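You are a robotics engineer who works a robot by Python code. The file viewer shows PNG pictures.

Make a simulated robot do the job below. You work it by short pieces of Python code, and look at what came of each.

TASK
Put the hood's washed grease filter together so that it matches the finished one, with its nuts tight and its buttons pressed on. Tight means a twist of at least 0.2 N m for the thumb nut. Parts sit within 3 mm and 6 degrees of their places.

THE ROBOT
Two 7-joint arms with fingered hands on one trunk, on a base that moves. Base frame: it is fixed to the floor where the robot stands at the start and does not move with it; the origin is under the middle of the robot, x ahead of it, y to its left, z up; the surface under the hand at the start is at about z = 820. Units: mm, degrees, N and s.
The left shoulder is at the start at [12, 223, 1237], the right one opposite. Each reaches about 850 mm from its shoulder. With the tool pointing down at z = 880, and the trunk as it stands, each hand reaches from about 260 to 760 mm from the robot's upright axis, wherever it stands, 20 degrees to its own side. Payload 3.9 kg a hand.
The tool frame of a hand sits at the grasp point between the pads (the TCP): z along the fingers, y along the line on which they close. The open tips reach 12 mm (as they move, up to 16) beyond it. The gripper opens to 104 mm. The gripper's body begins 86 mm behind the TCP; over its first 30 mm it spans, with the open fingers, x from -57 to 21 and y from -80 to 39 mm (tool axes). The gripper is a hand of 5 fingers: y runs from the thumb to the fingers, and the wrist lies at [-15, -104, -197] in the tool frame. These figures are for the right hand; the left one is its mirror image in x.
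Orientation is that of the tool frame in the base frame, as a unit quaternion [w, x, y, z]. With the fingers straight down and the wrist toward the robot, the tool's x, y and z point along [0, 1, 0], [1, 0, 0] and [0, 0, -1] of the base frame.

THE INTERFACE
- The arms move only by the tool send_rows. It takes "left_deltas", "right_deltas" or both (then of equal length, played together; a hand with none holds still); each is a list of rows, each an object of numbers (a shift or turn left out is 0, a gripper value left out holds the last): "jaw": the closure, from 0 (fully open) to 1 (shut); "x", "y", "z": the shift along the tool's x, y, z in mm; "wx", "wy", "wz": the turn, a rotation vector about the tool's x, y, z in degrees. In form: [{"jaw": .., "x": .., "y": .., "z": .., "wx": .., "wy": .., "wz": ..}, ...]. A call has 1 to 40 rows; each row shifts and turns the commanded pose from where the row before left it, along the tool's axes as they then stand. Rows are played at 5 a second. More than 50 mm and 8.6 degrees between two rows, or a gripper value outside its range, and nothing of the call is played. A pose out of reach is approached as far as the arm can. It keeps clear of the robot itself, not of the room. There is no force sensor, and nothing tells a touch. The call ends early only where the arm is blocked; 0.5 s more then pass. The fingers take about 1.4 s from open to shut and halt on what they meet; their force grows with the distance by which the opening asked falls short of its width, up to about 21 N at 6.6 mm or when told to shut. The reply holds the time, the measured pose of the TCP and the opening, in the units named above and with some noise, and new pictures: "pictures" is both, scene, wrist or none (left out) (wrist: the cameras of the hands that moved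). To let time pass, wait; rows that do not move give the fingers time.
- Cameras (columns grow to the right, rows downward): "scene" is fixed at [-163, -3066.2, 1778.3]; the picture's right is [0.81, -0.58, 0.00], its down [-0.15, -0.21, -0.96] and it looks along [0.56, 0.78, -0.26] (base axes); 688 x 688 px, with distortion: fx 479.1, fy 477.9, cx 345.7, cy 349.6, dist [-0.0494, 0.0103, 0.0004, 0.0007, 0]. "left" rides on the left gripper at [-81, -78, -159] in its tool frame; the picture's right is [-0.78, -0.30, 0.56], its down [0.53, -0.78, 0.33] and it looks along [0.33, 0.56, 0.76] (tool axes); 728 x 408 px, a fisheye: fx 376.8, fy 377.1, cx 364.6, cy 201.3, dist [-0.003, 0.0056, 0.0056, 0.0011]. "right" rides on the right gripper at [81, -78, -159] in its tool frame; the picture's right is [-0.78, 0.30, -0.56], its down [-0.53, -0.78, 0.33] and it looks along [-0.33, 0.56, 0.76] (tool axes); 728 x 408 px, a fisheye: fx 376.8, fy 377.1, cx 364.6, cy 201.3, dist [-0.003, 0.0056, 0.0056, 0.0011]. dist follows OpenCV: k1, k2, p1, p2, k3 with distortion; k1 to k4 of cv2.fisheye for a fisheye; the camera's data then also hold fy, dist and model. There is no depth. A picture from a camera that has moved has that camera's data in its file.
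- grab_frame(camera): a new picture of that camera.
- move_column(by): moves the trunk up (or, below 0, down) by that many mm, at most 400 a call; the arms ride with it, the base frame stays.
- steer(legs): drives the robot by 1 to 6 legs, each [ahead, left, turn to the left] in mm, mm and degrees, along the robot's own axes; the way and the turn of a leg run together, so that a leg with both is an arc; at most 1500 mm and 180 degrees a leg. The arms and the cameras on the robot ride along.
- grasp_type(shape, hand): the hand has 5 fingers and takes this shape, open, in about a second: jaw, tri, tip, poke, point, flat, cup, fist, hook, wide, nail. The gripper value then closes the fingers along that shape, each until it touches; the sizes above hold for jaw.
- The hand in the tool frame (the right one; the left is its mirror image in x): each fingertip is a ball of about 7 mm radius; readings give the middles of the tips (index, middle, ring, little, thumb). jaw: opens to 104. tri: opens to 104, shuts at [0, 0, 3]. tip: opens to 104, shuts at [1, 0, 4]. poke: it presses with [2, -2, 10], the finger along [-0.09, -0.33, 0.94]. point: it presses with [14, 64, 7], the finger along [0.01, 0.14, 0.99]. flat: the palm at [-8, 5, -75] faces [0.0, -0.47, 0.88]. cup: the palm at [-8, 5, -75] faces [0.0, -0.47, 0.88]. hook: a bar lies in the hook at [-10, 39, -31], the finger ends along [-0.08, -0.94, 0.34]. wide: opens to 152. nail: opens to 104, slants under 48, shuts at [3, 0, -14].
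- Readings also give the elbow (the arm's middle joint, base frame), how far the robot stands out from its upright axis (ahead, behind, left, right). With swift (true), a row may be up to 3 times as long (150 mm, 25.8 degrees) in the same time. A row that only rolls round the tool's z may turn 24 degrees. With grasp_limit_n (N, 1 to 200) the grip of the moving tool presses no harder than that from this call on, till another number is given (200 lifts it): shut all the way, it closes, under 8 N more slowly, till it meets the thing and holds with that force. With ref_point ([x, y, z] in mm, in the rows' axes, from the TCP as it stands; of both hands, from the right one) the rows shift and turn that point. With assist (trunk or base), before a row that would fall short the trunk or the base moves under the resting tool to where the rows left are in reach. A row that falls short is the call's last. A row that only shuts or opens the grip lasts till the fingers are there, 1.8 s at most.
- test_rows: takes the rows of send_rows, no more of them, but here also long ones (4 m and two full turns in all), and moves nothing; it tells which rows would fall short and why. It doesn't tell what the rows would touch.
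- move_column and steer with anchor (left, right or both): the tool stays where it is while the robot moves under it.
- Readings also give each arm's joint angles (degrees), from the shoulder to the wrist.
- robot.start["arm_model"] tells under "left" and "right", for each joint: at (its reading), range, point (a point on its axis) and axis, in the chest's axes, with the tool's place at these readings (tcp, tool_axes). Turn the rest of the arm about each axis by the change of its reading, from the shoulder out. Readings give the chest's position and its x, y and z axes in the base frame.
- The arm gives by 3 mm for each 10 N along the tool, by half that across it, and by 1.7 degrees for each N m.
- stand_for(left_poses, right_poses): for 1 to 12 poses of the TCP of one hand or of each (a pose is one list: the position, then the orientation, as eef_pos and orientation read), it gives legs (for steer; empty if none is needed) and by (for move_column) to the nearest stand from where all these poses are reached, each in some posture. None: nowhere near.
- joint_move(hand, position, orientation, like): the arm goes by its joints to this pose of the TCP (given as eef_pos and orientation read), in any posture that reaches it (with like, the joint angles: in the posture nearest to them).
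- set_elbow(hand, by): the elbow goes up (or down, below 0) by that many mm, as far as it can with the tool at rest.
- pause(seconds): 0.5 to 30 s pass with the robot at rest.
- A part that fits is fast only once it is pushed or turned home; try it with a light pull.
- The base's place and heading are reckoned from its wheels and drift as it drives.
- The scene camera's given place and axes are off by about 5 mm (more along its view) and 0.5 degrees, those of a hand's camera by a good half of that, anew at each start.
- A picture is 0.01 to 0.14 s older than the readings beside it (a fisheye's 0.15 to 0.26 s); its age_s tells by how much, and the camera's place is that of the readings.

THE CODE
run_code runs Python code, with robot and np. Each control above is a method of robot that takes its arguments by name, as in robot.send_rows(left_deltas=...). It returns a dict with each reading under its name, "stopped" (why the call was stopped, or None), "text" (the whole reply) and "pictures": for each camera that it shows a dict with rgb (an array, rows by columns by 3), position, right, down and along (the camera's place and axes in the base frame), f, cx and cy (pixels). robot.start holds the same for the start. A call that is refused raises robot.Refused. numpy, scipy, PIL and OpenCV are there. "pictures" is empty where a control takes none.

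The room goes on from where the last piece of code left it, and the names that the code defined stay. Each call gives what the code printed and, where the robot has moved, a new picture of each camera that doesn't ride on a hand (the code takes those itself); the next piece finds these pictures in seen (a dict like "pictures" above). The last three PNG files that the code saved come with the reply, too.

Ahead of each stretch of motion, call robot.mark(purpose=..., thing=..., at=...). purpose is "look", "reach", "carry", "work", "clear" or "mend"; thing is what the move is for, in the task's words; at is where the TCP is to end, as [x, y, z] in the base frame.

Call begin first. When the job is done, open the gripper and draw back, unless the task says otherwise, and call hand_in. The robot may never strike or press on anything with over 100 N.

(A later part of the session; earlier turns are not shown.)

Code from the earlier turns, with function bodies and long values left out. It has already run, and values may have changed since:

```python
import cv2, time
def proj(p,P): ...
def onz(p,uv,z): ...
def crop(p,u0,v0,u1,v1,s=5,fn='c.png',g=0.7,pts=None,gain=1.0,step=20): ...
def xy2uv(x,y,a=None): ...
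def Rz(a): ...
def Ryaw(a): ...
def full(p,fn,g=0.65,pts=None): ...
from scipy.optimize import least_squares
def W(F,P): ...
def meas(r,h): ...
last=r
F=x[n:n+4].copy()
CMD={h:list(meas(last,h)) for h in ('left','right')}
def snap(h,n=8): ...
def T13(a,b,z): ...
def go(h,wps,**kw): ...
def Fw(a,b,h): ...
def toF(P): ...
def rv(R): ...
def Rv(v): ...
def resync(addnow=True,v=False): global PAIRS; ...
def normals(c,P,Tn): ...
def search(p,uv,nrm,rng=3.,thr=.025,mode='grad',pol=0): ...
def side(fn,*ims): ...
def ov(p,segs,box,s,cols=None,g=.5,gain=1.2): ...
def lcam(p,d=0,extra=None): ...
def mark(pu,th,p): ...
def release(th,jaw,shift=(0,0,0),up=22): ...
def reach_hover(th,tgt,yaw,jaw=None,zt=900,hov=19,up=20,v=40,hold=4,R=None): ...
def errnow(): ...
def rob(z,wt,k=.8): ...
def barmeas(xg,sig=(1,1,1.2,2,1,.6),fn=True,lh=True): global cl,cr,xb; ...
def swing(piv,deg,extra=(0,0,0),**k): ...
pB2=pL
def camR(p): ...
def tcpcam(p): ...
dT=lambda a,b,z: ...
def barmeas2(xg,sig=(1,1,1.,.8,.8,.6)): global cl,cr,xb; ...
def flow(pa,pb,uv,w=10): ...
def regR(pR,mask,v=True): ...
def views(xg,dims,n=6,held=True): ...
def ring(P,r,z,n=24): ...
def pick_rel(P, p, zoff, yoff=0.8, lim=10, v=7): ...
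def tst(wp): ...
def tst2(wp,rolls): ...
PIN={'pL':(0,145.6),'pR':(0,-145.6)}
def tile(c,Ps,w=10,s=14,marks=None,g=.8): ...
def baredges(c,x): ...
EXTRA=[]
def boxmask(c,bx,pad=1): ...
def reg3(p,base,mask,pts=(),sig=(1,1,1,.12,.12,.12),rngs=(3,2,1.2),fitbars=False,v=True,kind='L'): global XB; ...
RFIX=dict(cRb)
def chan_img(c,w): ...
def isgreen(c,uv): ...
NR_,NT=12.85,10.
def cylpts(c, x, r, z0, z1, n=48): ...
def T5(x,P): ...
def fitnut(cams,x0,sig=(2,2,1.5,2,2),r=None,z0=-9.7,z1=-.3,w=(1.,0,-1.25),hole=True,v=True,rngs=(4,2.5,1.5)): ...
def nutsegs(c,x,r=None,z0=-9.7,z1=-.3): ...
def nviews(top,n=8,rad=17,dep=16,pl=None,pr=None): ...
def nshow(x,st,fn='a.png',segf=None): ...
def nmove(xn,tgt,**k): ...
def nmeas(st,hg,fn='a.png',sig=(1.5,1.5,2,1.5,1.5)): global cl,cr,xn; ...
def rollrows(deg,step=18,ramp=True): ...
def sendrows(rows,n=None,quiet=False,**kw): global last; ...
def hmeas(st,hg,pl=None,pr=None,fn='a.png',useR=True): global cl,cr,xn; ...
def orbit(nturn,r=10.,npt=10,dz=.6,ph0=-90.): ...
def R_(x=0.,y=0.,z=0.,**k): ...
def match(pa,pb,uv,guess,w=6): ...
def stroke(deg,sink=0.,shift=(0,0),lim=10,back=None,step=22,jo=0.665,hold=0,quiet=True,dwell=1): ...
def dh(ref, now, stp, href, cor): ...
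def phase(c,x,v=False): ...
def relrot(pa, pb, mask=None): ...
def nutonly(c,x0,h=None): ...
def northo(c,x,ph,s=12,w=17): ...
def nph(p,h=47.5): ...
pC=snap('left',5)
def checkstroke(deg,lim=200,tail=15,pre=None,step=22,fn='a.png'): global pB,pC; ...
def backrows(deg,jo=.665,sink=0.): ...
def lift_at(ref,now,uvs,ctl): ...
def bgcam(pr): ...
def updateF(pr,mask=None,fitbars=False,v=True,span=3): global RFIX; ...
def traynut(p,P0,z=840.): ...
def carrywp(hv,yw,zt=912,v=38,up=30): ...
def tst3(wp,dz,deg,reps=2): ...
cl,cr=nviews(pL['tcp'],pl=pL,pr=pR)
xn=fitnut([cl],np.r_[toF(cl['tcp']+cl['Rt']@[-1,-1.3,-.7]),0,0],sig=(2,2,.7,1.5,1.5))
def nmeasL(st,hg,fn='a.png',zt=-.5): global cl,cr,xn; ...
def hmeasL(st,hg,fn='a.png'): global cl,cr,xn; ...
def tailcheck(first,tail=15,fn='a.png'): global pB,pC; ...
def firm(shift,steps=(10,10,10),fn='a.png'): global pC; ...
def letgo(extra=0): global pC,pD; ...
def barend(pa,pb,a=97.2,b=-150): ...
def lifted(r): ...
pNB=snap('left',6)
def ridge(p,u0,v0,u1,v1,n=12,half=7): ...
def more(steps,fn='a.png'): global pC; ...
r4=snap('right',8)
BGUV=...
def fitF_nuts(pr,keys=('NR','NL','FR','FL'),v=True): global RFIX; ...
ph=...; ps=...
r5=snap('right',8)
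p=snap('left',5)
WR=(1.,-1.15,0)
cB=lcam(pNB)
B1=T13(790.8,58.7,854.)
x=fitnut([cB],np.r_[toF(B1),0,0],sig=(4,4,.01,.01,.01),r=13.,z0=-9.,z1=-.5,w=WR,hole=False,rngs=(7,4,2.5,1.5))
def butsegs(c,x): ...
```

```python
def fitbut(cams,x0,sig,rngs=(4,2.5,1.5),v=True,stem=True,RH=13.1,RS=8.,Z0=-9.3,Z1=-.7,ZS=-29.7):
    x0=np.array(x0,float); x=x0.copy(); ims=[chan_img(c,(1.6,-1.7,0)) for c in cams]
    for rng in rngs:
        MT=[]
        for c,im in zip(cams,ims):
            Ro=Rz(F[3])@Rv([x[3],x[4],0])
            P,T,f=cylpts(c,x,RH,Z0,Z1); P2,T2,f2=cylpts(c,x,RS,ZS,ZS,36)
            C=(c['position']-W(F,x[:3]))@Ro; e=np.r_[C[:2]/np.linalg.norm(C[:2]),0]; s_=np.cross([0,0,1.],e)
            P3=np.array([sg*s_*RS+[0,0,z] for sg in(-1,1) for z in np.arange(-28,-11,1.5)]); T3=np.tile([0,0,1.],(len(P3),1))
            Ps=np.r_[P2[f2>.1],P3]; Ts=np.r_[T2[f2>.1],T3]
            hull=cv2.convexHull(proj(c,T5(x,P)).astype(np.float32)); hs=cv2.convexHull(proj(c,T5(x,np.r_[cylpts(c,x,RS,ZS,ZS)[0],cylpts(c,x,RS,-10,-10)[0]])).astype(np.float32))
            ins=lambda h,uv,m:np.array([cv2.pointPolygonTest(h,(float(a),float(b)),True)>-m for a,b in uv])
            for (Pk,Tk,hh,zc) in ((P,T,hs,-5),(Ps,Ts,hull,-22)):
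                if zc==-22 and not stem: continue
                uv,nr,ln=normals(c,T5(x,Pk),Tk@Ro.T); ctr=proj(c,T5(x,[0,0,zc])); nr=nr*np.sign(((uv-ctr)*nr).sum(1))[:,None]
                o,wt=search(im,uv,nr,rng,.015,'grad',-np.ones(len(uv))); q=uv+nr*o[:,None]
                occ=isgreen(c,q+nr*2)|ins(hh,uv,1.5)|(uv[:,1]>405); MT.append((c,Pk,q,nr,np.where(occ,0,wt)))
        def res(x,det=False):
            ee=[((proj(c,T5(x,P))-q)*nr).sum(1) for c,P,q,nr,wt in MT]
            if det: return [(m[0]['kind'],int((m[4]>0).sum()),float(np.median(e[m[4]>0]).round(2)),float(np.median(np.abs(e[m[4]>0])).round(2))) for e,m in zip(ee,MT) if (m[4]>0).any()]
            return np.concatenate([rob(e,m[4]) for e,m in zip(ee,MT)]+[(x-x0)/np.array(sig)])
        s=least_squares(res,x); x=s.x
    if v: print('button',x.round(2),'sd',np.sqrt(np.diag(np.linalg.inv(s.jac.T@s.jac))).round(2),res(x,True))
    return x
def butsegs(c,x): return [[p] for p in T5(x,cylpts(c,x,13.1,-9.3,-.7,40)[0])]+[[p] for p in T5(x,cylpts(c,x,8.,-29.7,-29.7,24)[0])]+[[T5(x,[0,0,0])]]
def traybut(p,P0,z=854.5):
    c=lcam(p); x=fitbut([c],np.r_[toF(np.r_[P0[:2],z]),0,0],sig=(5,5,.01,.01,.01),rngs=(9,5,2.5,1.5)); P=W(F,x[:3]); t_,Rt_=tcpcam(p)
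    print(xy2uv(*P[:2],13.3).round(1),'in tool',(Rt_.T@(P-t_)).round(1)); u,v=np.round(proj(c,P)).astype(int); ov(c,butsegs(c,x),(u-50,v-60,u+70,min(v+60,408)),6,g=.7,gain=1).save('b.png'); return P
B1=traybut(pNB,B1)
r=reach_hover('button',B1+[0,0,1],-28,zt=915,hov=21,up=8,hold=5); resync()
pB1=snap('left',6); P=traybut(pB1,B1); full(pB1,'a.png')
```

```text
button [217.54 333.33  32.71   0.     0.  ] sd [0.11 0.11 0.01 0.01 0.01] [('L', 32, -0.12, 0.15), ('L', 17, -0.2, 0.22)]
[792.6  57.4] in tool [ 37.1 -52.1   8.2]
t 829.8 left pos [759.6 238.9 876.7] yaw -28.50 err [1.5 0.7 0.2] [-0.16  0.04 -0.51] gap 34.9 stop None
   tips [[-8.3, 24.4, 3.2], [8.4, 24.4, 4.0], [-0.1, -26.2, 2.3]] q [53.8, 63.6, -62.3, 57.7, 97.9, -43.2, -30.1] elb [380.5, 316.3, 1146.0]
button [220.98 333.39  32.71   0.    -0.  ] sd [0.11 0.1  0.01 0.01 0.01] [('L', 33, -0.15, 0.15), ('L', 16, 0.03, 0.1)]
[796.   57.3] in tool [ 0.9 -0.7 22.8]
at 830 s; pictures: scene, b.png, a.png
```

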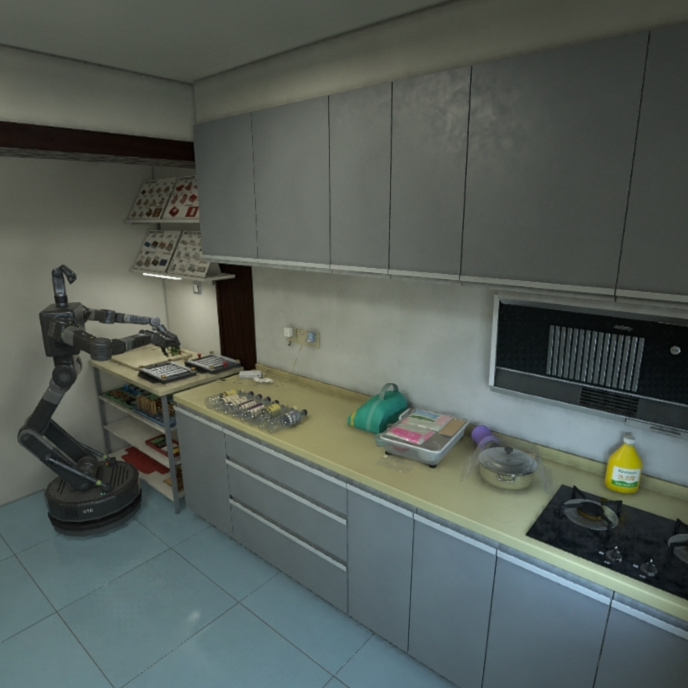

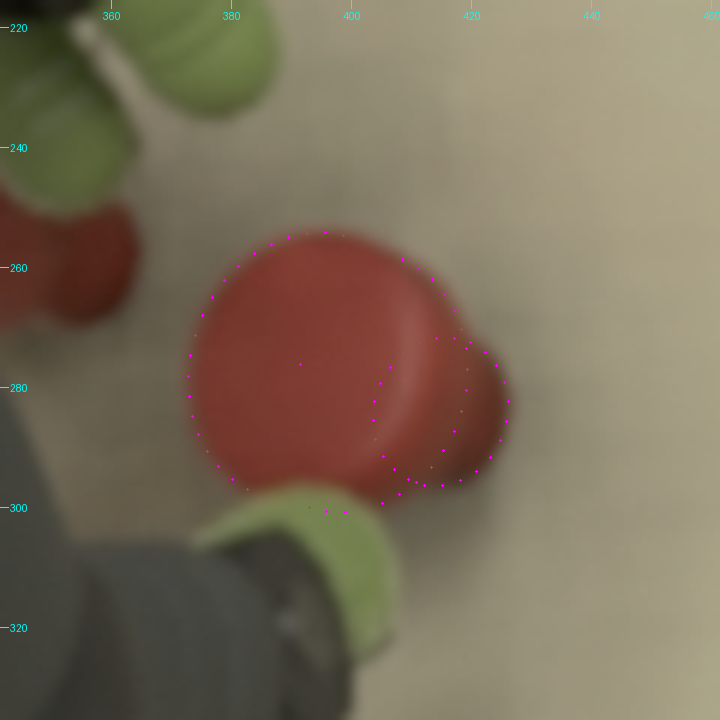

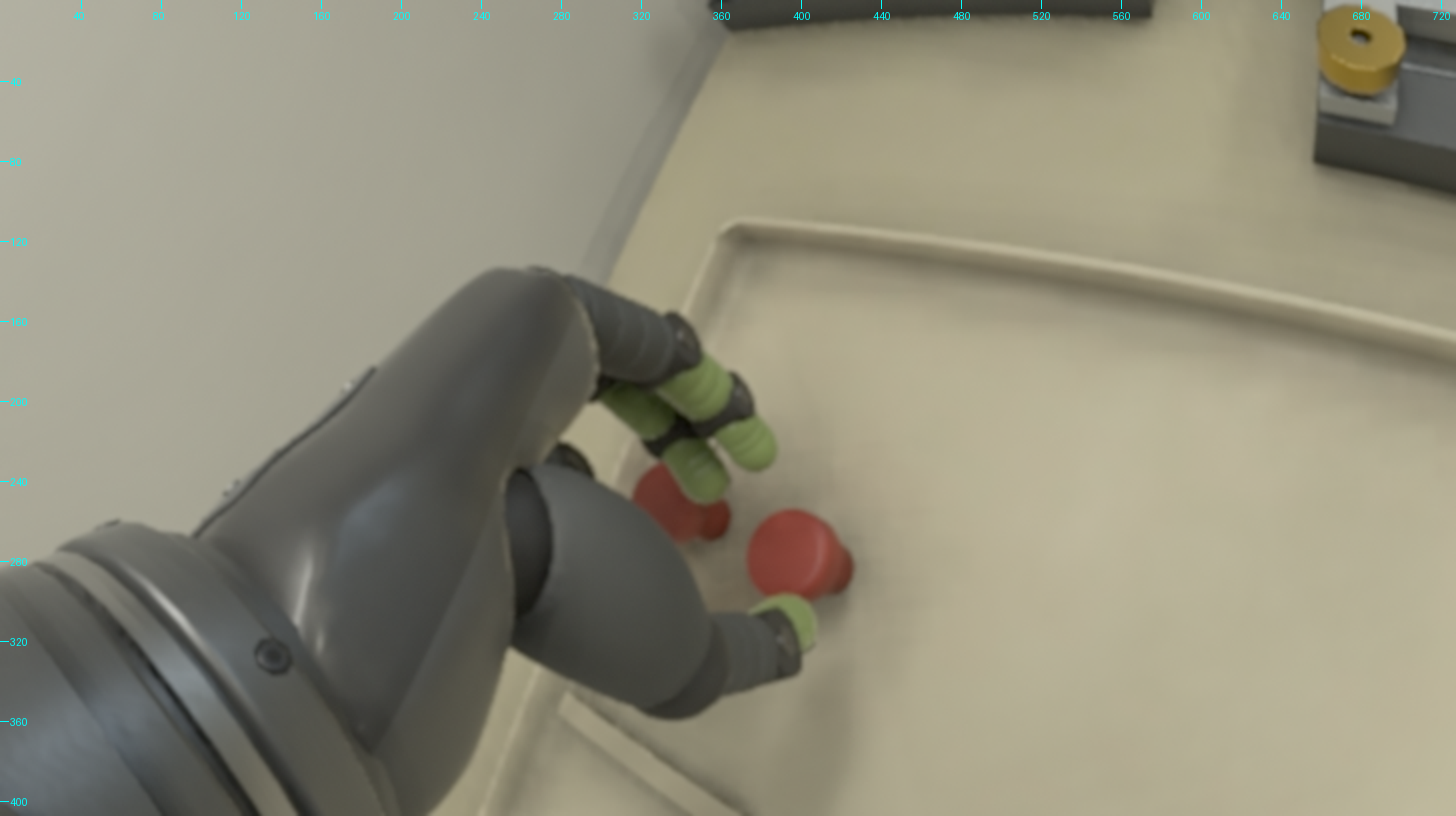

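```python
P=traybut(pB1,P,855.)
pick_rel(P,pB1,0.3,yoff=-.9)
p=snap('left',4); P2=traybut(p,P,855.)
print(last['left_finger_gap'])
```

```text
button [220.68 333.37  33.21   0.    -0.  ] sd [0.11 0.1  0.01 0.01 0.01] [('L', 33, -0.11, 0.12), ('L', 16, 0.1, 0.14)]
[795.7  57.3] in tool [ 0.7 -1.  22.3]
t 831.1 left pos [759.1 239.  856.2] yaw -28.51 err [0.7 0.3 1.7] [-0.12  0.2  -0.5 ] gap 34.9 stop None
   tips [[-8.3, 24.4, 3.2], [8.4, 24.4, 4.0], [-0.1, -26.2, 2.3]] q [51.8, 61.6, -61.5, 54.6, 99.3, -41.7, -33.2] elb [381.8, 314.5, 1136.3]
t 832.3 left pos [759.2 238.7 856.6] yaw -28.51 err [ 0.8 -0.   2.1] [ 0.   0.  -0.5] gap 20.7 stop None
   tips [[-7.9, 14.7, 4.6], [8.4, 17.8, 4.1], [0.3, -19.5, 2.4]] q [51.8, 61.6, -61.5, 54.7, 99.3, -41.7, -33.2] elb [381.8, 314.5, 1136.3]
button [217.91 336.36  33.21  -0.    -0.  ] sd [0.12 0.11 0.01 0.01 0.01] [('L', 31, -0.04, 0.2), ('L', 16, 0.03, 0.21)]
[793.   60.4] in tool [-0.4 -2.2  0.9]
20.7
at 832 s; pictures: scene, b.png
```

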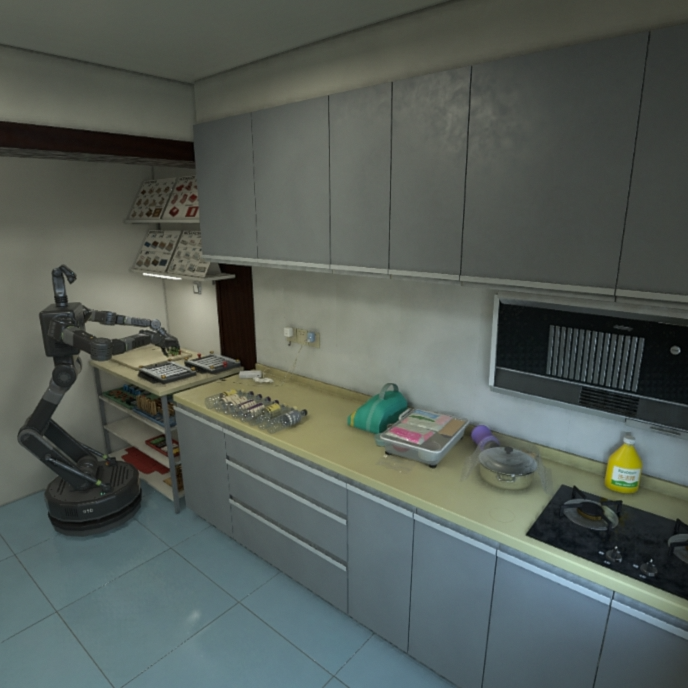

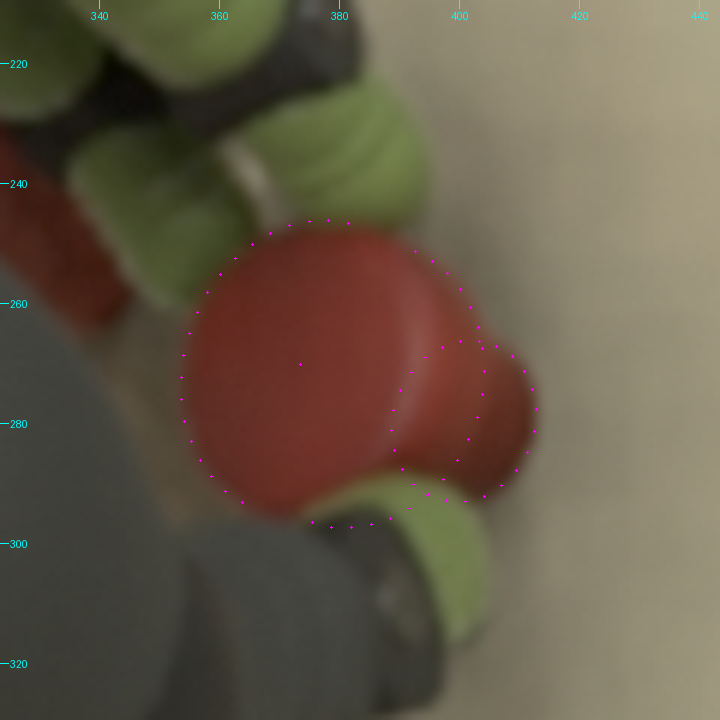

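```python
pin=PIN['pL']; mark('carry','button',Fw(*pin,53))
go('left',carrywp(Fw(*pin,88),-24,zt=918),hold=5); resync()
def pinsegs(pin): return [[Fw(pin[0]+4.2*np.cos(t),pin[1]+4.2*np.sin(t),h)] for t in np.linspace(0,2*np.pi,13)[:-1] for h in (21.9,35.7)]
def bshow(x,pin,fn='a.png',wmm=36):
    ss=pinsegs(pin); ims=[]
    for c in(cl,cr):
        sc=377/np.linalg.norm(c['position']-W(F,x[:3])); w=int(wmm*sc); u,v=np.round(proj(c,(W(F,x[:3])+Fw(*pin,22))/2)).astype(int); u=max(u,w); sg=butsegs(c,x)
        ims.append(ov(c,sg+ss,(u-w,v-w,u+w,v+w),380/w,[(0,255,255)]*len(sg)+[(0,255,0)]*len(ss),g=.7,gain=1))
    side(fn,*ims)
def bmeas(pin,hg,fn='a.png',sig=(3,3,2,4,4),rngs=(5,3,2,1.5)):
    global cl,cr,xn
    cl,cr=nviews(Fw(*pin,hg),dep=32); x0=np.r_[toF(cl['tcp']+cl['Rt']@BT_),0,0]; xn=fitbut([cl,cr],x0,sig=sig,rngs=rngs)
    bot=toF(T5(xn,[0,0,-30]))
    print('top',(xn[:2]-pin).round(2),xn[2].round(2),'bottom',(bot[:2]-pin).round(2),bot[2].round(2),'tcp',toF(cl['tcp']).round(2),'in tool',(cl['Rt'].T@(W(F,xn[:3])-cl['tcp'])).round(2),'err',errnow().round(1))
    if fn: bshow(xn,pin,fn)
    return bot
BT_=np.array([-.4,-2.,.9]); bot=bmeas(pin,88)
```

```text
t 836.7 left pos [583.2  12.2 910.7] yaw -24.59 err [1.7 0.7 0.9] [ 0.06 -0.1  -0.59] gap 19.9 stop None
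   tips [[-7.9, 14.7, 4.6], [8.6, 16.3, 4.0], [-0.6, -17.6, 3.6]] q [50.7, 67.9, -69.5, 120.5, 39.9, -57.6, 53.3] elb [363.1, 338.5, 1150.5]
reg3 L [-0.01  0.8   0.03  0.13  0.01  0.15] (437, np.float64(0.3), [])
reg3 R [ 0.06 -0.13 -0.11 -0.03 -0.01  0.03] (781, np.float64(0.15), [])
button [  1.78 146.44  87.32  -1.69   1.14] sd [0.36 0.18 0.27 0.6  0.83] [('L', 24, -0.15, 0.21), ('L', 16, -0.25, 0.28), ('R', 22, 0.02, 0.17), ('R', 31, 0.02, 0.12)]
top [1.78 0.84] 87.32 bottom [ 1.18 -0.04] 57.34 tcp [  2.38 145.62  88.28] in tool [ 0.32 -0.97  0.96] err [1.7 0.6 0.9]
at 837 s; pictures: scene, a.png
```

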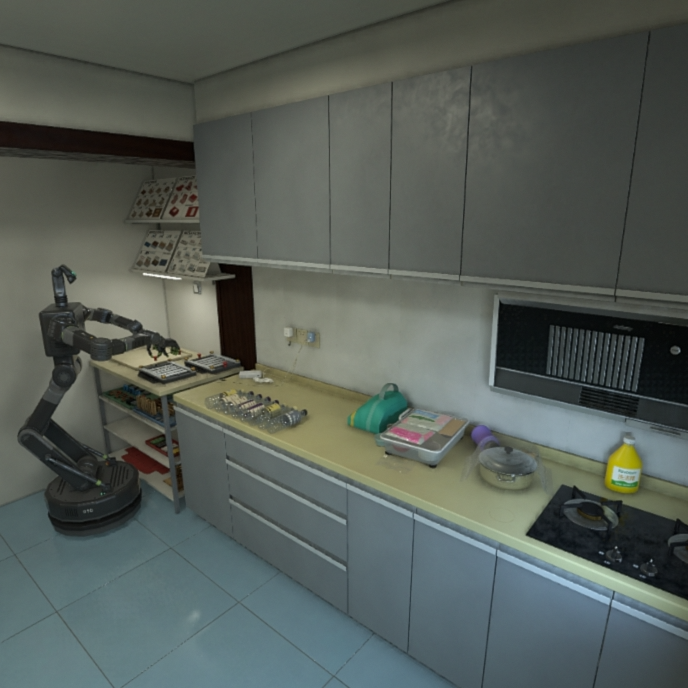

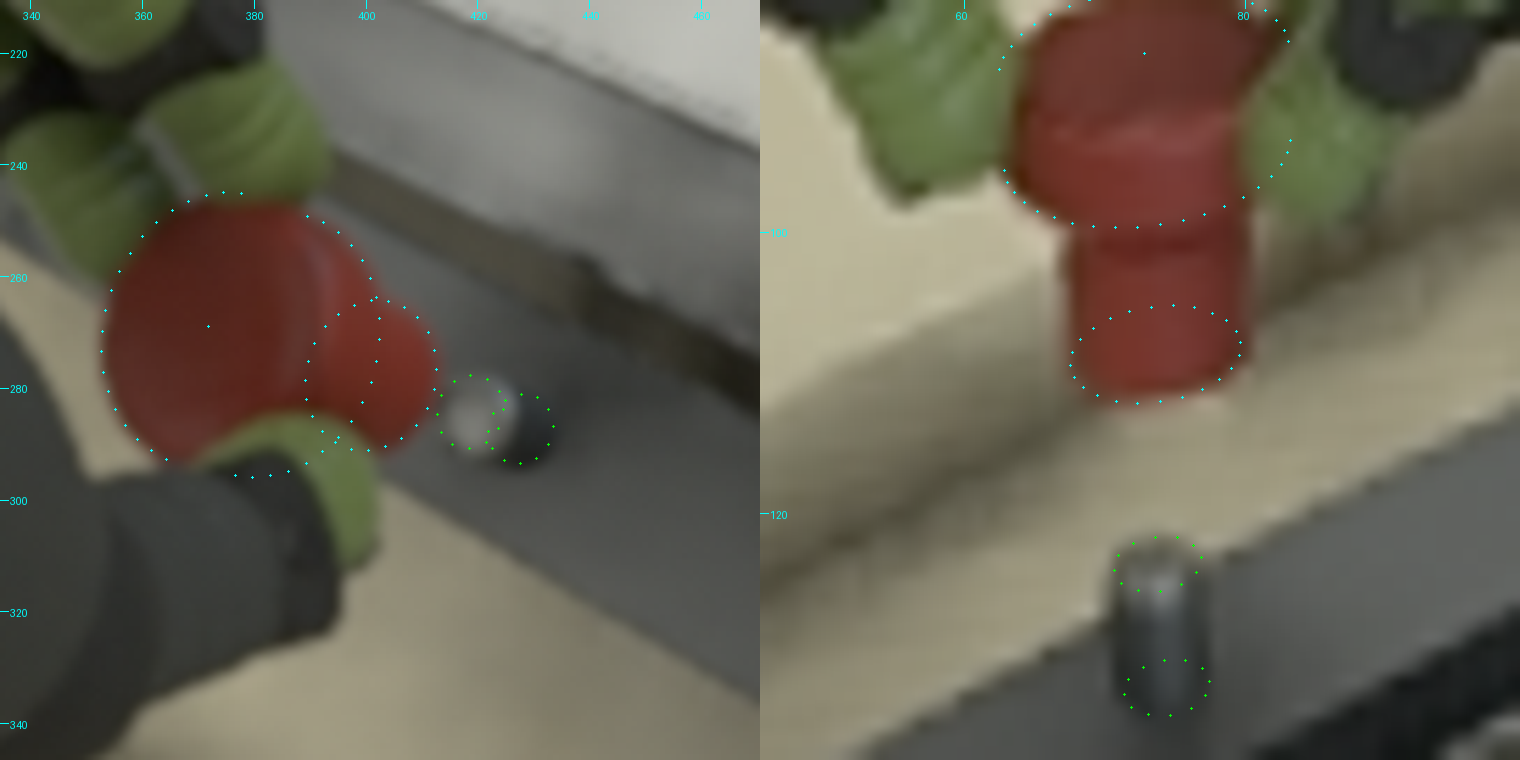

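```python
BT_=cl['Rt'].T@(W(F,xn[:3])-cl['tcp'])
go('left',[nmove(bot,(*pin,52),v=5),nmove(bot,(*pin,38),v=5)],blend=.4,hold=4)
bot=bmeas(pin,68)
```

```text
t 838.6 left pos [580.1  12.9 889.3] yaw -24.08 err [-0.2  1.5 -1.1] [-0.16  0.03 -0.07] gap 19.6 stop None
   tips [[-8.4, 14.7, 3.9], [10.3, 15.8, 4.2], [-0.6, -17.6, 3.6]] q [48.3, 67.1, -70.2, 119.2, 36.8, -56.0, 54.9] elb [363.1, 336.4, 1143.9]
reg3 L [-0.47 -0.49  0.17  0.17 -0.07  0.13] (393, np.float64(0.28), [])
reg3 R [ 0.11 -0.16 -0.17 -0.03 -0.01  0.03] (773, np.float64(0.16), [])
button [  0.6  147.78  67.82  -2.06   1.13] sd [0.37 0.2  0.29 0.63 0.85] [('L', 27, -0.17, 0.36), ('L', 16, -0.15, 0.27), ('R', 22, -0.05, 0.15), ('R', 31, -0.18, 0.2)]
top [0.6  2.18] 67.82 bottom [0.01 1.1 ] 37.85 tcp [  1.15 146.67  68.95] in tool [ 0.59 -1.09  1.13] err [-0.2  1.5 -1.1]
at 839 s; pictures: scene, a.png
```

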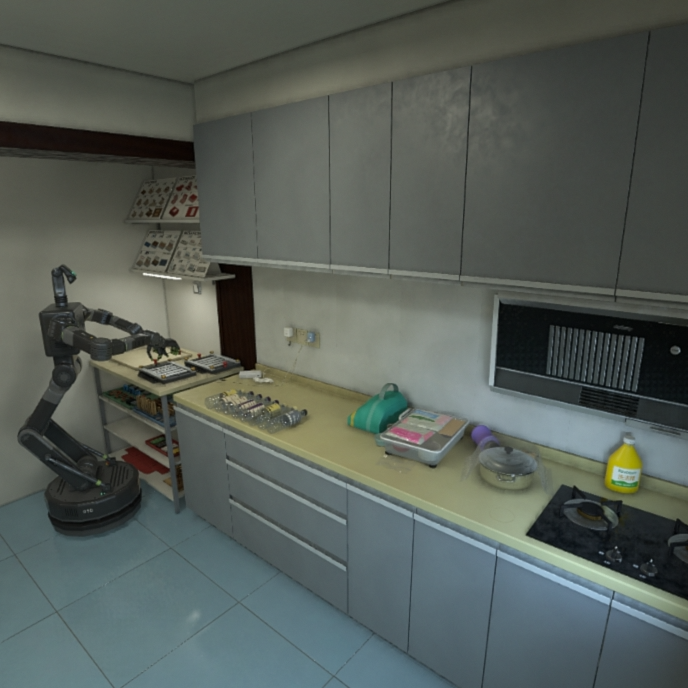

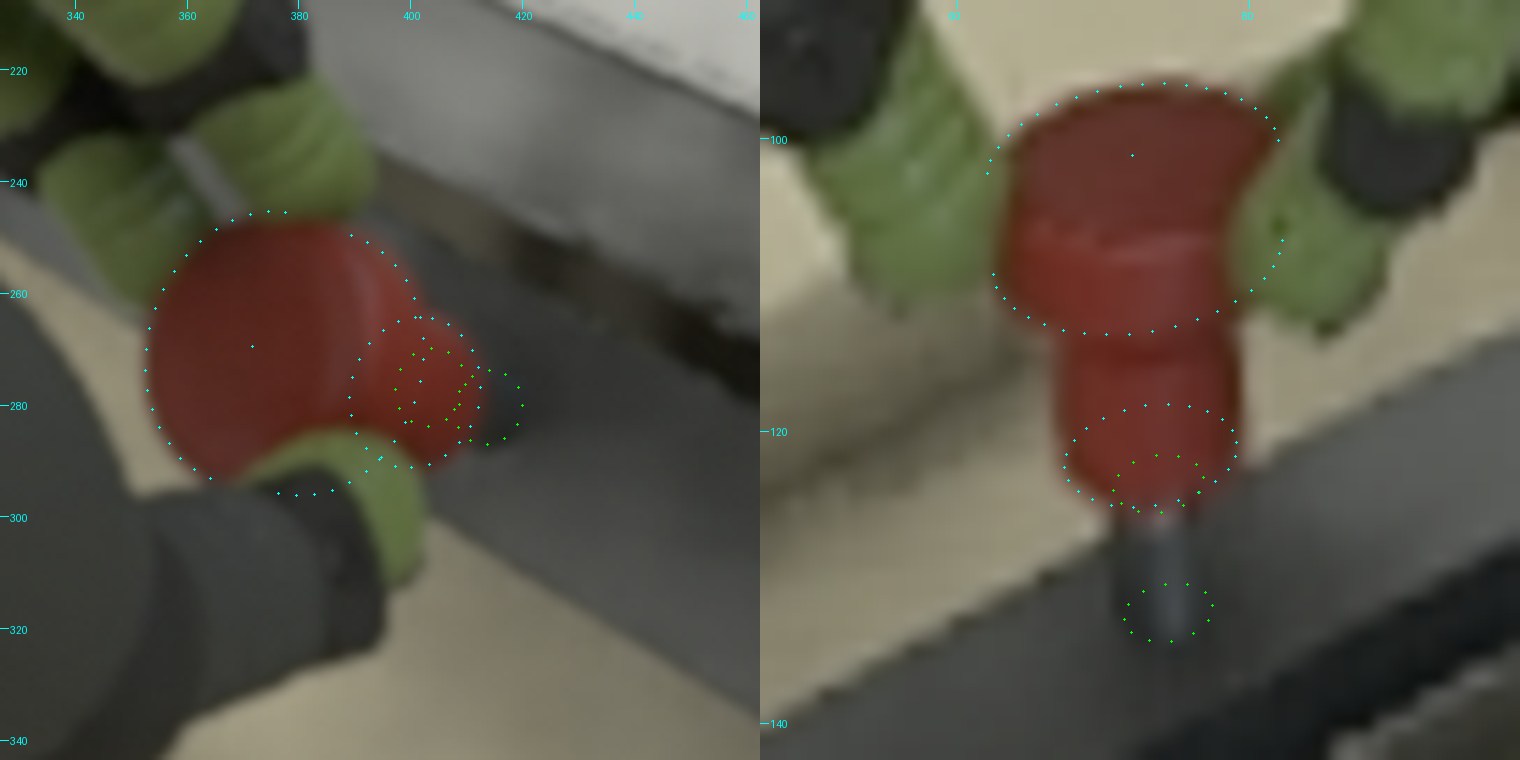

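```python
def align(bot,xn,pin,k=.8):
    p0,R0=CMD['left']; G=Rv(Rz(F[3])@np.array([-xn[3],-xn[4],0])*k); piv=p0+(Fw(*bot)-cl['tcp'])
    p1=piv+G@(p0-piv)+Fw(*pin,bot[2])-Fw(*bot); return p1,G@R0
p1,R1=align(bot,xn,pin)
go('left',[dict(p=p1+[0,0,-.6],R=R1,t=2),dict(p=p1+[0,0,-8],R=R1,v=3)],blend=.3,hold=4)
bot=bmeas(pin,60)
```

```text
t 840.7 left pos [580.   10.2 882.2] yaw -24.08 err [-0.2  0.9 -0.2] [-0.31  0.16 -0.07] gap 16.8 stop None
   tips [[-8.8, 12.4, 3.4], [8.2, 15.6, 4.0], [1.4, -16.8, 2.5]] q [47.8, 65.5, -70.7, 118.7, 34.5, -57.8, 55.4] elb [360.2, 329.6, 1139.2]
reg3 L [-0.86  0.02  0.33  0.12 -0.06  0.14] (350, np.float64(0.28), [])
reg3 R [-0.02 -0.11 -0.41 -0.03 -0.01  0.03] (776, np.float64(0.15), [])
button [  0.38 145.07  59.71  -0.02   2.93] sd [0.44 0.24 0.32 0.72 0.98] [('L', 21, -0.23, 0.36), ('L', 17, -0.22, 0.22), ('R', 19, -0.03, 0.25), ('R', 31, -0.09, 0.14)]
top [ 0.38 -0.53] 59.71 bottom [-1.15 -0.54] 29.75 tcp [  0.14 144.05  61.17] in tool [ 0.93 -0.39  1.49] err [-0.2  0.9 -0.2]
at 841 s; pictures: scene, a.png
```

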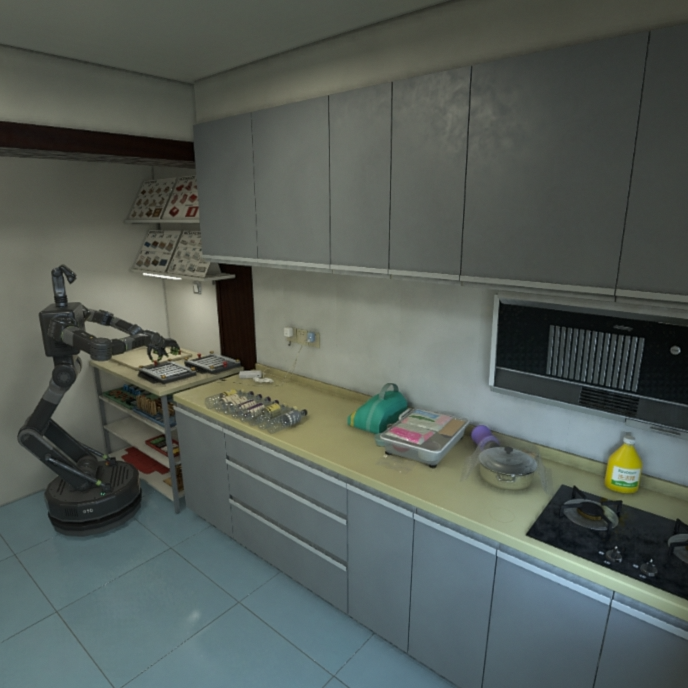

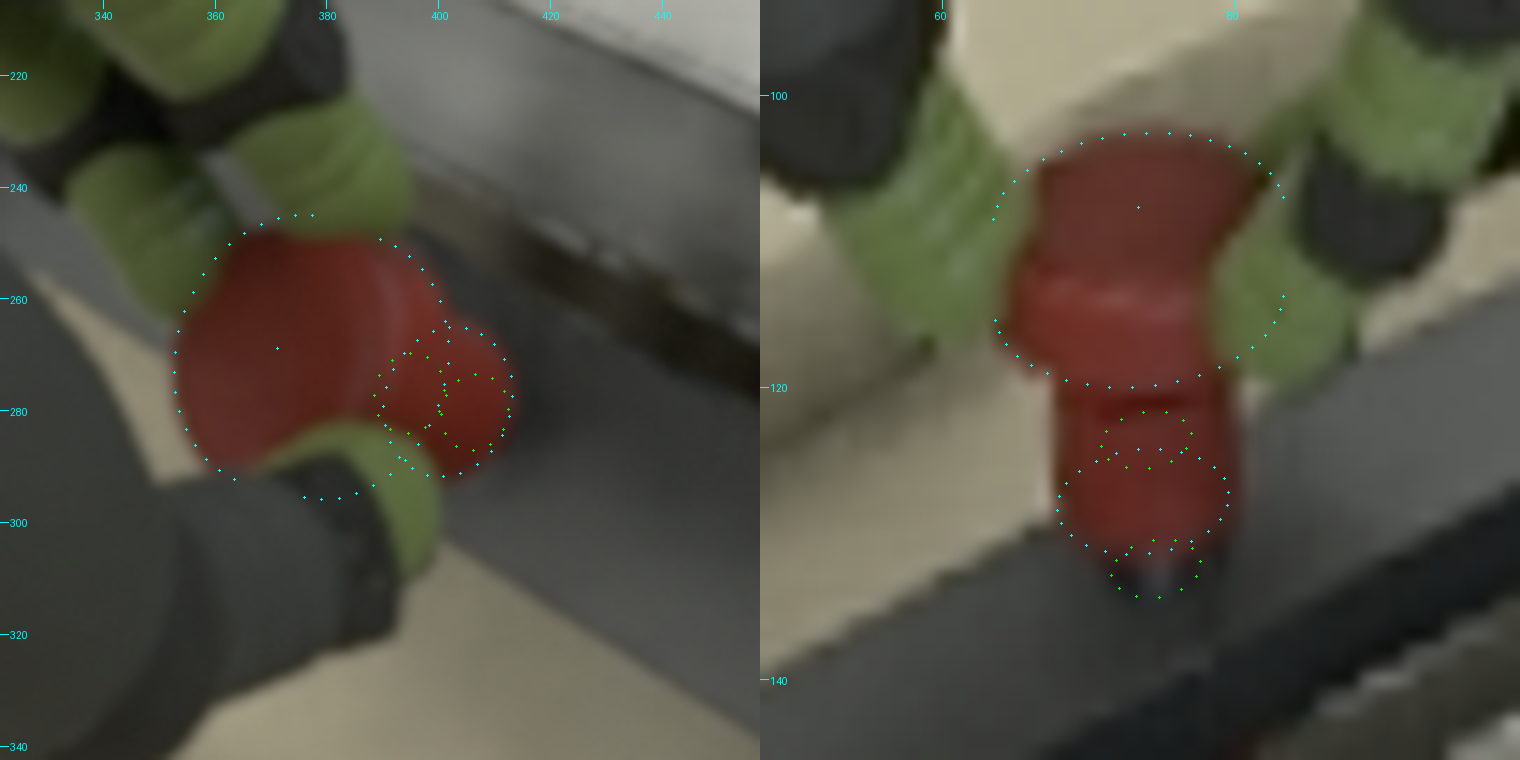

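```python
BT_=cl['Rt'].T@(W(F,xn[:3])-cl['tcp'])
p0=CMD['left'][0].copy(); mark('work','button',p0+[0,0,-9])
go('left',[dict(p=p0+Fw(.3,.4,0)-Fw(0,0,0)+[0,0,-12],v=3)],blend=0,hold=4)
bot=bmeas(pin,53)
```

```text
t 842.6 left pos [579.    9.7 873.9] yaw -24.18 err [-1.4 -0.1  3.5] [-0.21 -0.19 -0.17] gap 17.1 stop None
   tips [[-8.8, 12.4, 3.4], [9.6, 15.2, 3.9], [1.4, -16.8, 2.5]] q [46.6, 65.1, -70.9, 117.9, 32.8, -56.7, 56.0] elb [363.7, 327.4, 1133.3]
reg3 L [-0.74  0.6   0.51  0.07 -0.05  0.09] (325, np.float64(0.27), [])
reg3 R [ 0.    0.19 -1.12 -0.   -0.01  0.03] (755, np.float64(0.15), [])
button [ -0.61 145.46  52.03  -1.01   0.36] sd [0.41 0.22 0.31 0.68 0.88] [('L', 24, -0.23, 0.37), ('L', 16, -0.15, 0.19), ('R', 23, 0.13, 0.21), ('R', 29, -0.05, 0.1)]
top [-0.61 -0.14] 52.03 bottom [-0.8  -0.67] 22.03 tcp [ -0.12 144.1   52.66] in tool [ 0.79 -1.19  0.65] err [-1.4 -0.1  3.5]
at 843 s; pictures: scene, a.png
```

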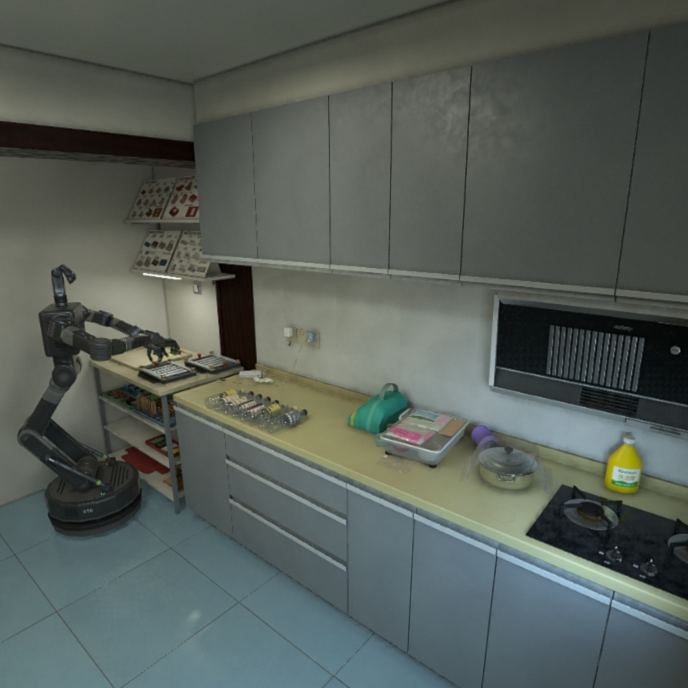

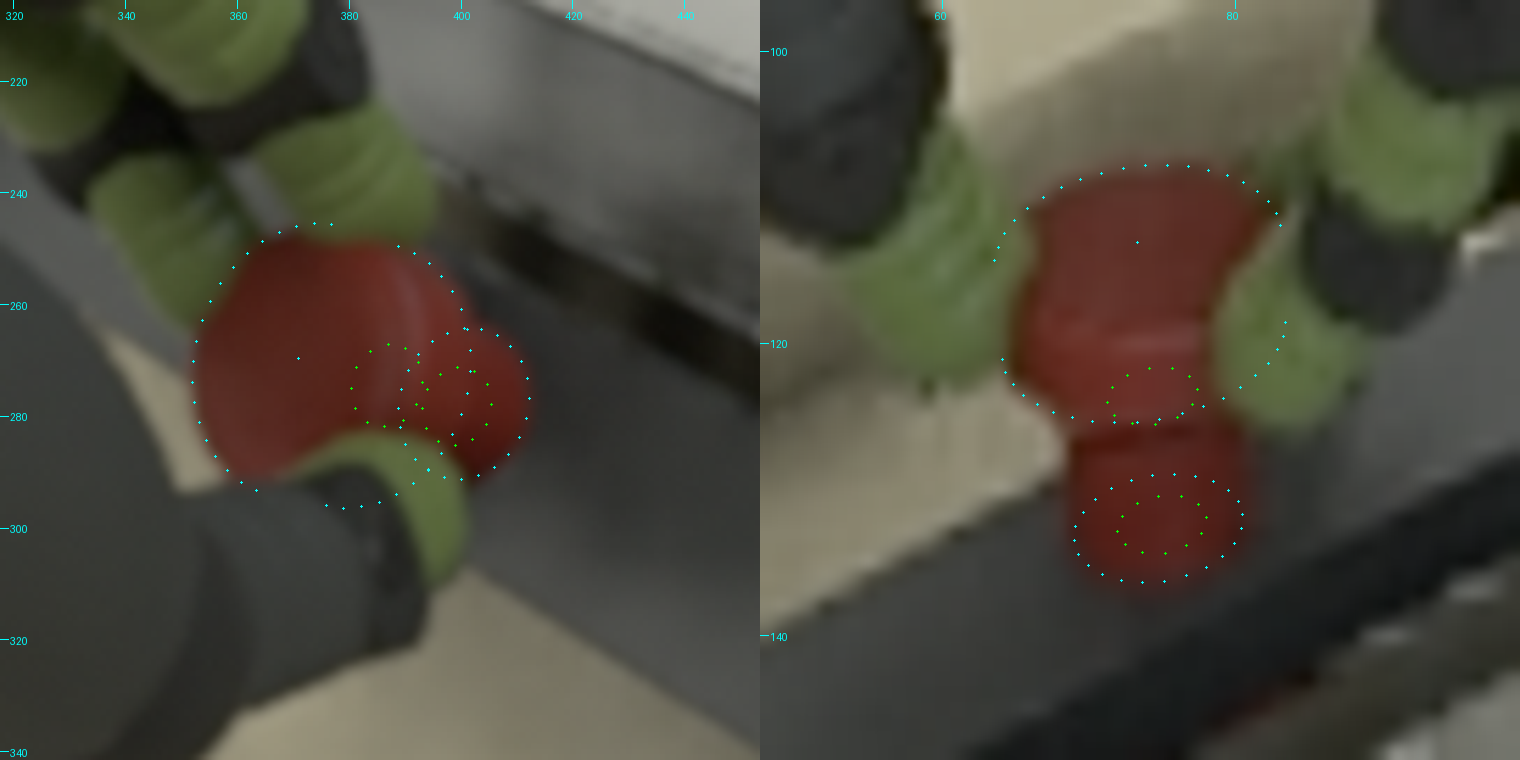

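```python
rB0=cr; x52=xn.copy()
p0=CMD['left'][0].copy()
go('left',[dict(p=p0+[0,0,-6],v=2.5,jaw=1.0)],blend=0,hold=4,grasp_limit_n=200)
bot=bmeas(pin,52)
```

```text
t 844.1 left pos [580.4  10.5 873. ] yaw -24.09 err [-0.   0.7  8.6] [-0.28 -0.5  -0.08] gap 15.2 stop None
   tips [[-9.2, 11.6, 2.9], [7.6, 14.1, 2.9], [0.4, -16.5, 2.5]] q [46.4, 64.9, -70.8, 117.6, 32.5, -56.5, 56.1] elb [363.8, 332.1, 1134.6]
reg3 L [-1.01 -0.43 -1.28  0.13 -0.02  0.08] (329, np.float64(0.29), [])
reg3 R [-0.44  0.19 -2.19  0.03 -0.02  0.03] (774, np.float64(0.17), [])
button [ -0.94 145.21  52.3   -0.44   0.18] sd [0.45 0.25 0.32 0.72 0.94] [('L', 20, -0.22, 0.32), ('L', 15, -0.07, 0.09), ('R', 22, 0.03, 0.16), ('R', 28, -0.11, 0.19)]
top [-0.94 -0.39] 52.3 bottom [-1.03 -0.62] 22.3 tcp [  0.66 144.4   51.96] in tool [-0.26 -1.77 -0.36] err [-0.   0.7  8.6]
at 844 s; pictures: scene, a.png
```

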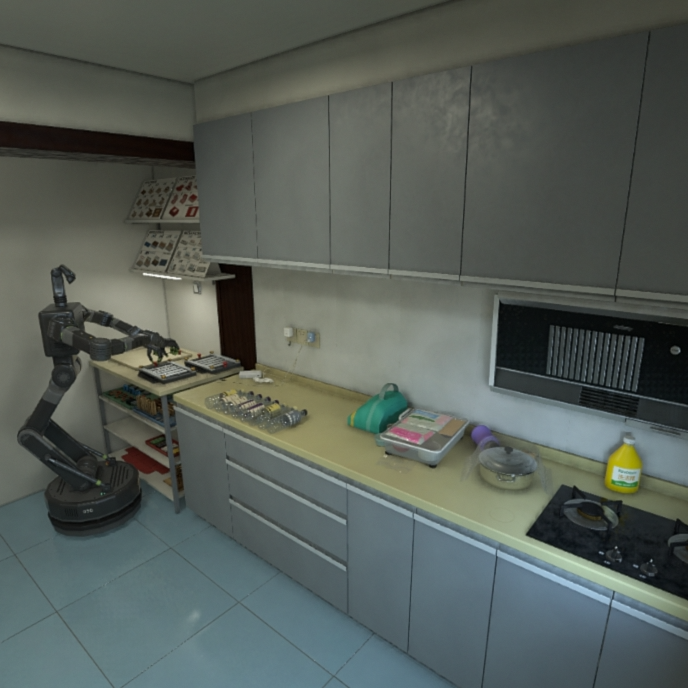

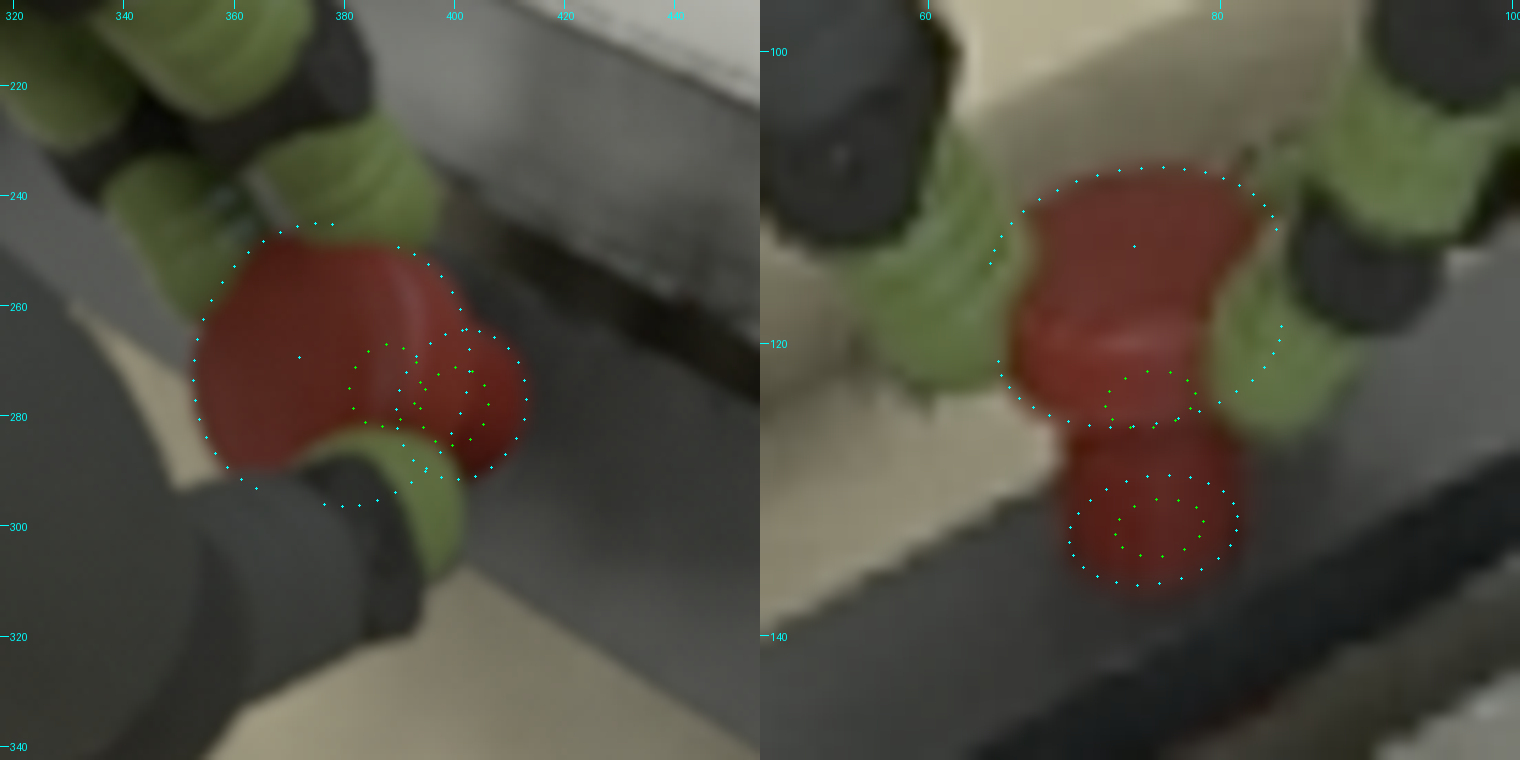

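```python
p0=CMD['left'][0].copy()
go('left',[dict(p=p0+[0,0,8.6],v=4,jaw=1.0),dict(p=p0+[0,0,13],v=2)],blend=0,hold=4,grasp_limit_n=5)
bot=bmeas(pin,53,sig=(3,3,4,4,4))
```

```text
t 846.0 left pos [581.9   9.7 876.2] yaw -24.24 err [ 1.5 -0.1 -1.2] [-0.09  0.04 -0.23] gap 15.9 stop None
   tips [[-9.7, 12.8, 3.8], [9.1, 14.1, 3.8], [0.7, -18.3, 3.5]] q [46.8, 65.2, -70.6, 118.2, 33.5, -57.1, 55.6] elb [365.2, 330.4, 1134.2]
reg3 L [-1.11 -0.06  2.09  0.14 -0.09  0.2 ] (330, np.float64(0.25), [])
reg3 R [ 0.12 -0.21 -0.14 -0.02 -0.    0.03] (752, np.float64(0.16), [])
button [ -0.86 145.18  52.24  -0.64   0.71] sd [0.42 0.24 0.31 0.69 0.9 ] [('L', 21, -0.21, 0.28), ('L', 16, -0.09, 0.1), ('R', 20, -0.03, 0.11), ('R', 30, -0.05, 0.1)]
top [-0.86 -0.42] 52.24 bottom [-1.23 -0.76] 22.25 tcp [  0.25 144.25  54.64] in tool [ 0.04 -1.43  2.4 ] err [ 1.5 -0.1 -1.2]
at 846 s; pictures: scene, a.png
```

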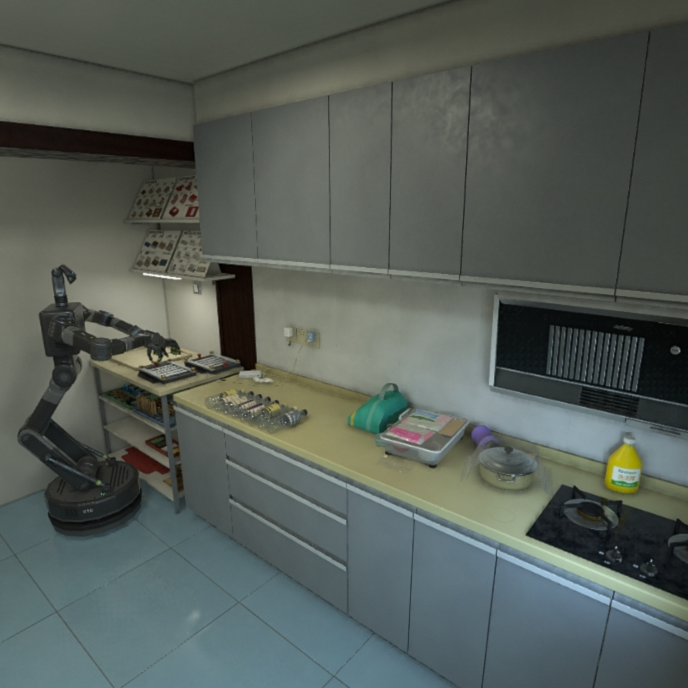

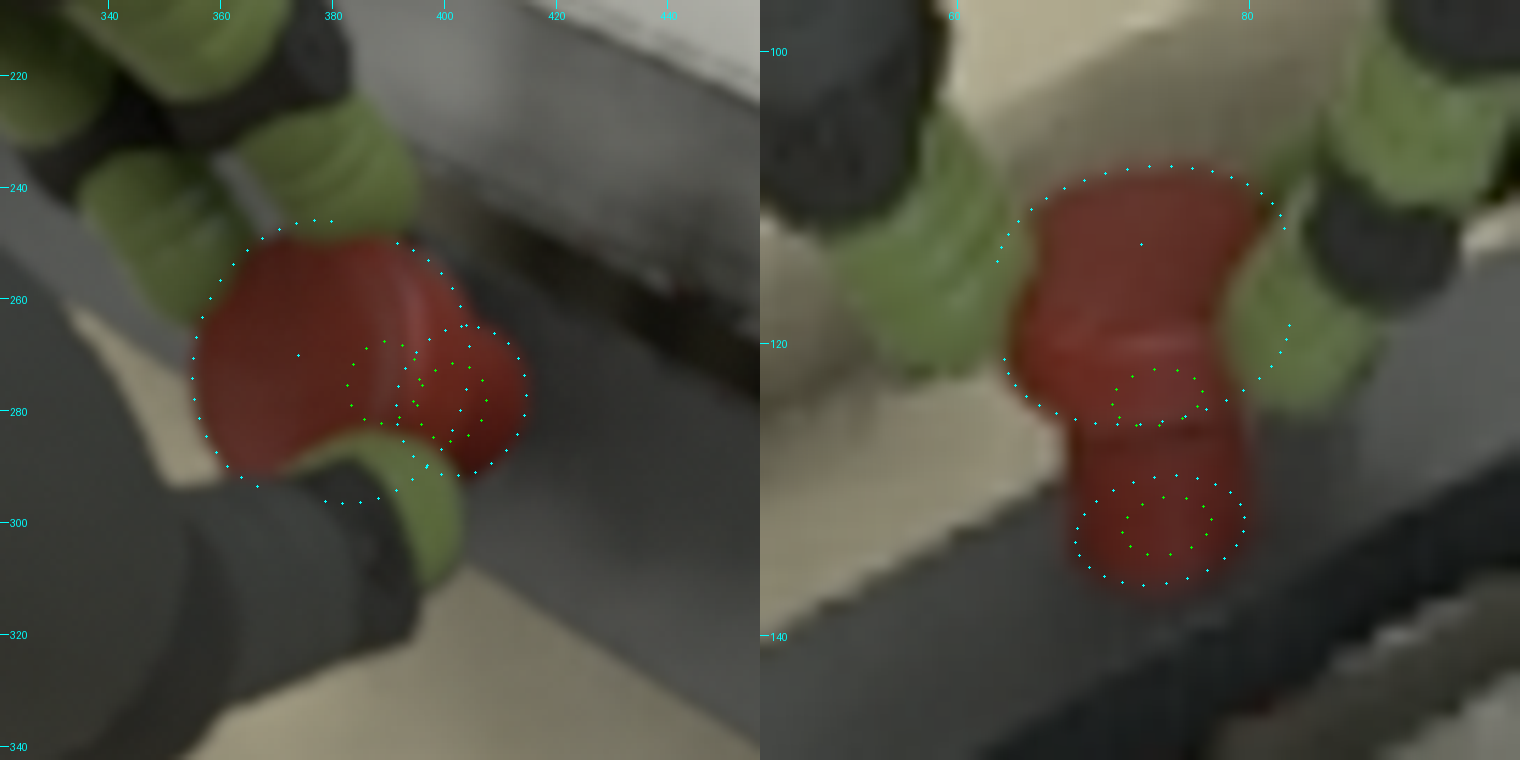

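```python
EXTRA.append([[-14,131,22],[14,160,54]])
cB=lcam(pB1); print(xy2uv(*onz(cB,(351.5,257.5),825)[:2],13.3).round(1))
B2=np.r_[onz(cB,(351.5,257.5),825)[:2],855.]-(P-T13(793.6,58.2,855.))*[1,1,0]
print(xy2uv(*B2[:2],13.3).round(1))
release('button',.665)
r=reach_hover('button',B2+[0,0,.5],-38,zt=915,hov=21,up=22,hold=5,R=Ryaw(-38)); resync()
pB2=snap('left',6); P=traybut(pB2,B2,855.); full(pB2,'a.png')
```

```text
[851.6  58. ]
[849.5  58.9]
left hand would fall short: row 14, 15 (row 14: the arm is stretched; short by 12.0 mm and 0.0 degrees; the last pose is in reach with the trunk moved by -50.0 mm; with assist the robot looks for a place from which the rows are in reach)
left fingertips at the last pose, as now bent (base frame): [[828.0, 231.0, 874.0], [839.0, 245.0, 874.0], [824.0, 277.0, 934.0], [830.0, 286.0, 940.0], [795.0, 268.0, 875.0]]
Traceback (most recent call last):
  File "code248", line 6, in <module>
    r=reach_hover('button',B2+[0,0,.5],-38,zt=915,hov=21,up=22,hold=5,R=Ryaw(-38)); resync()
  File "code55", line 7, in reach_hover
    chk(wp); mark('reach',th,tgt); return go('left',wp,hold=hold)
    ~~~^^^^
  File "code43", line 6, in chk
    if 'every row is in reach' not in t: print(t['text']); raise RuntimeError('reach')
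                                                           ^^^^^^^^^^^^^^^^^^^^^^^^^^^
RuntimeError: reach
at 848 s; pictures: scene
```

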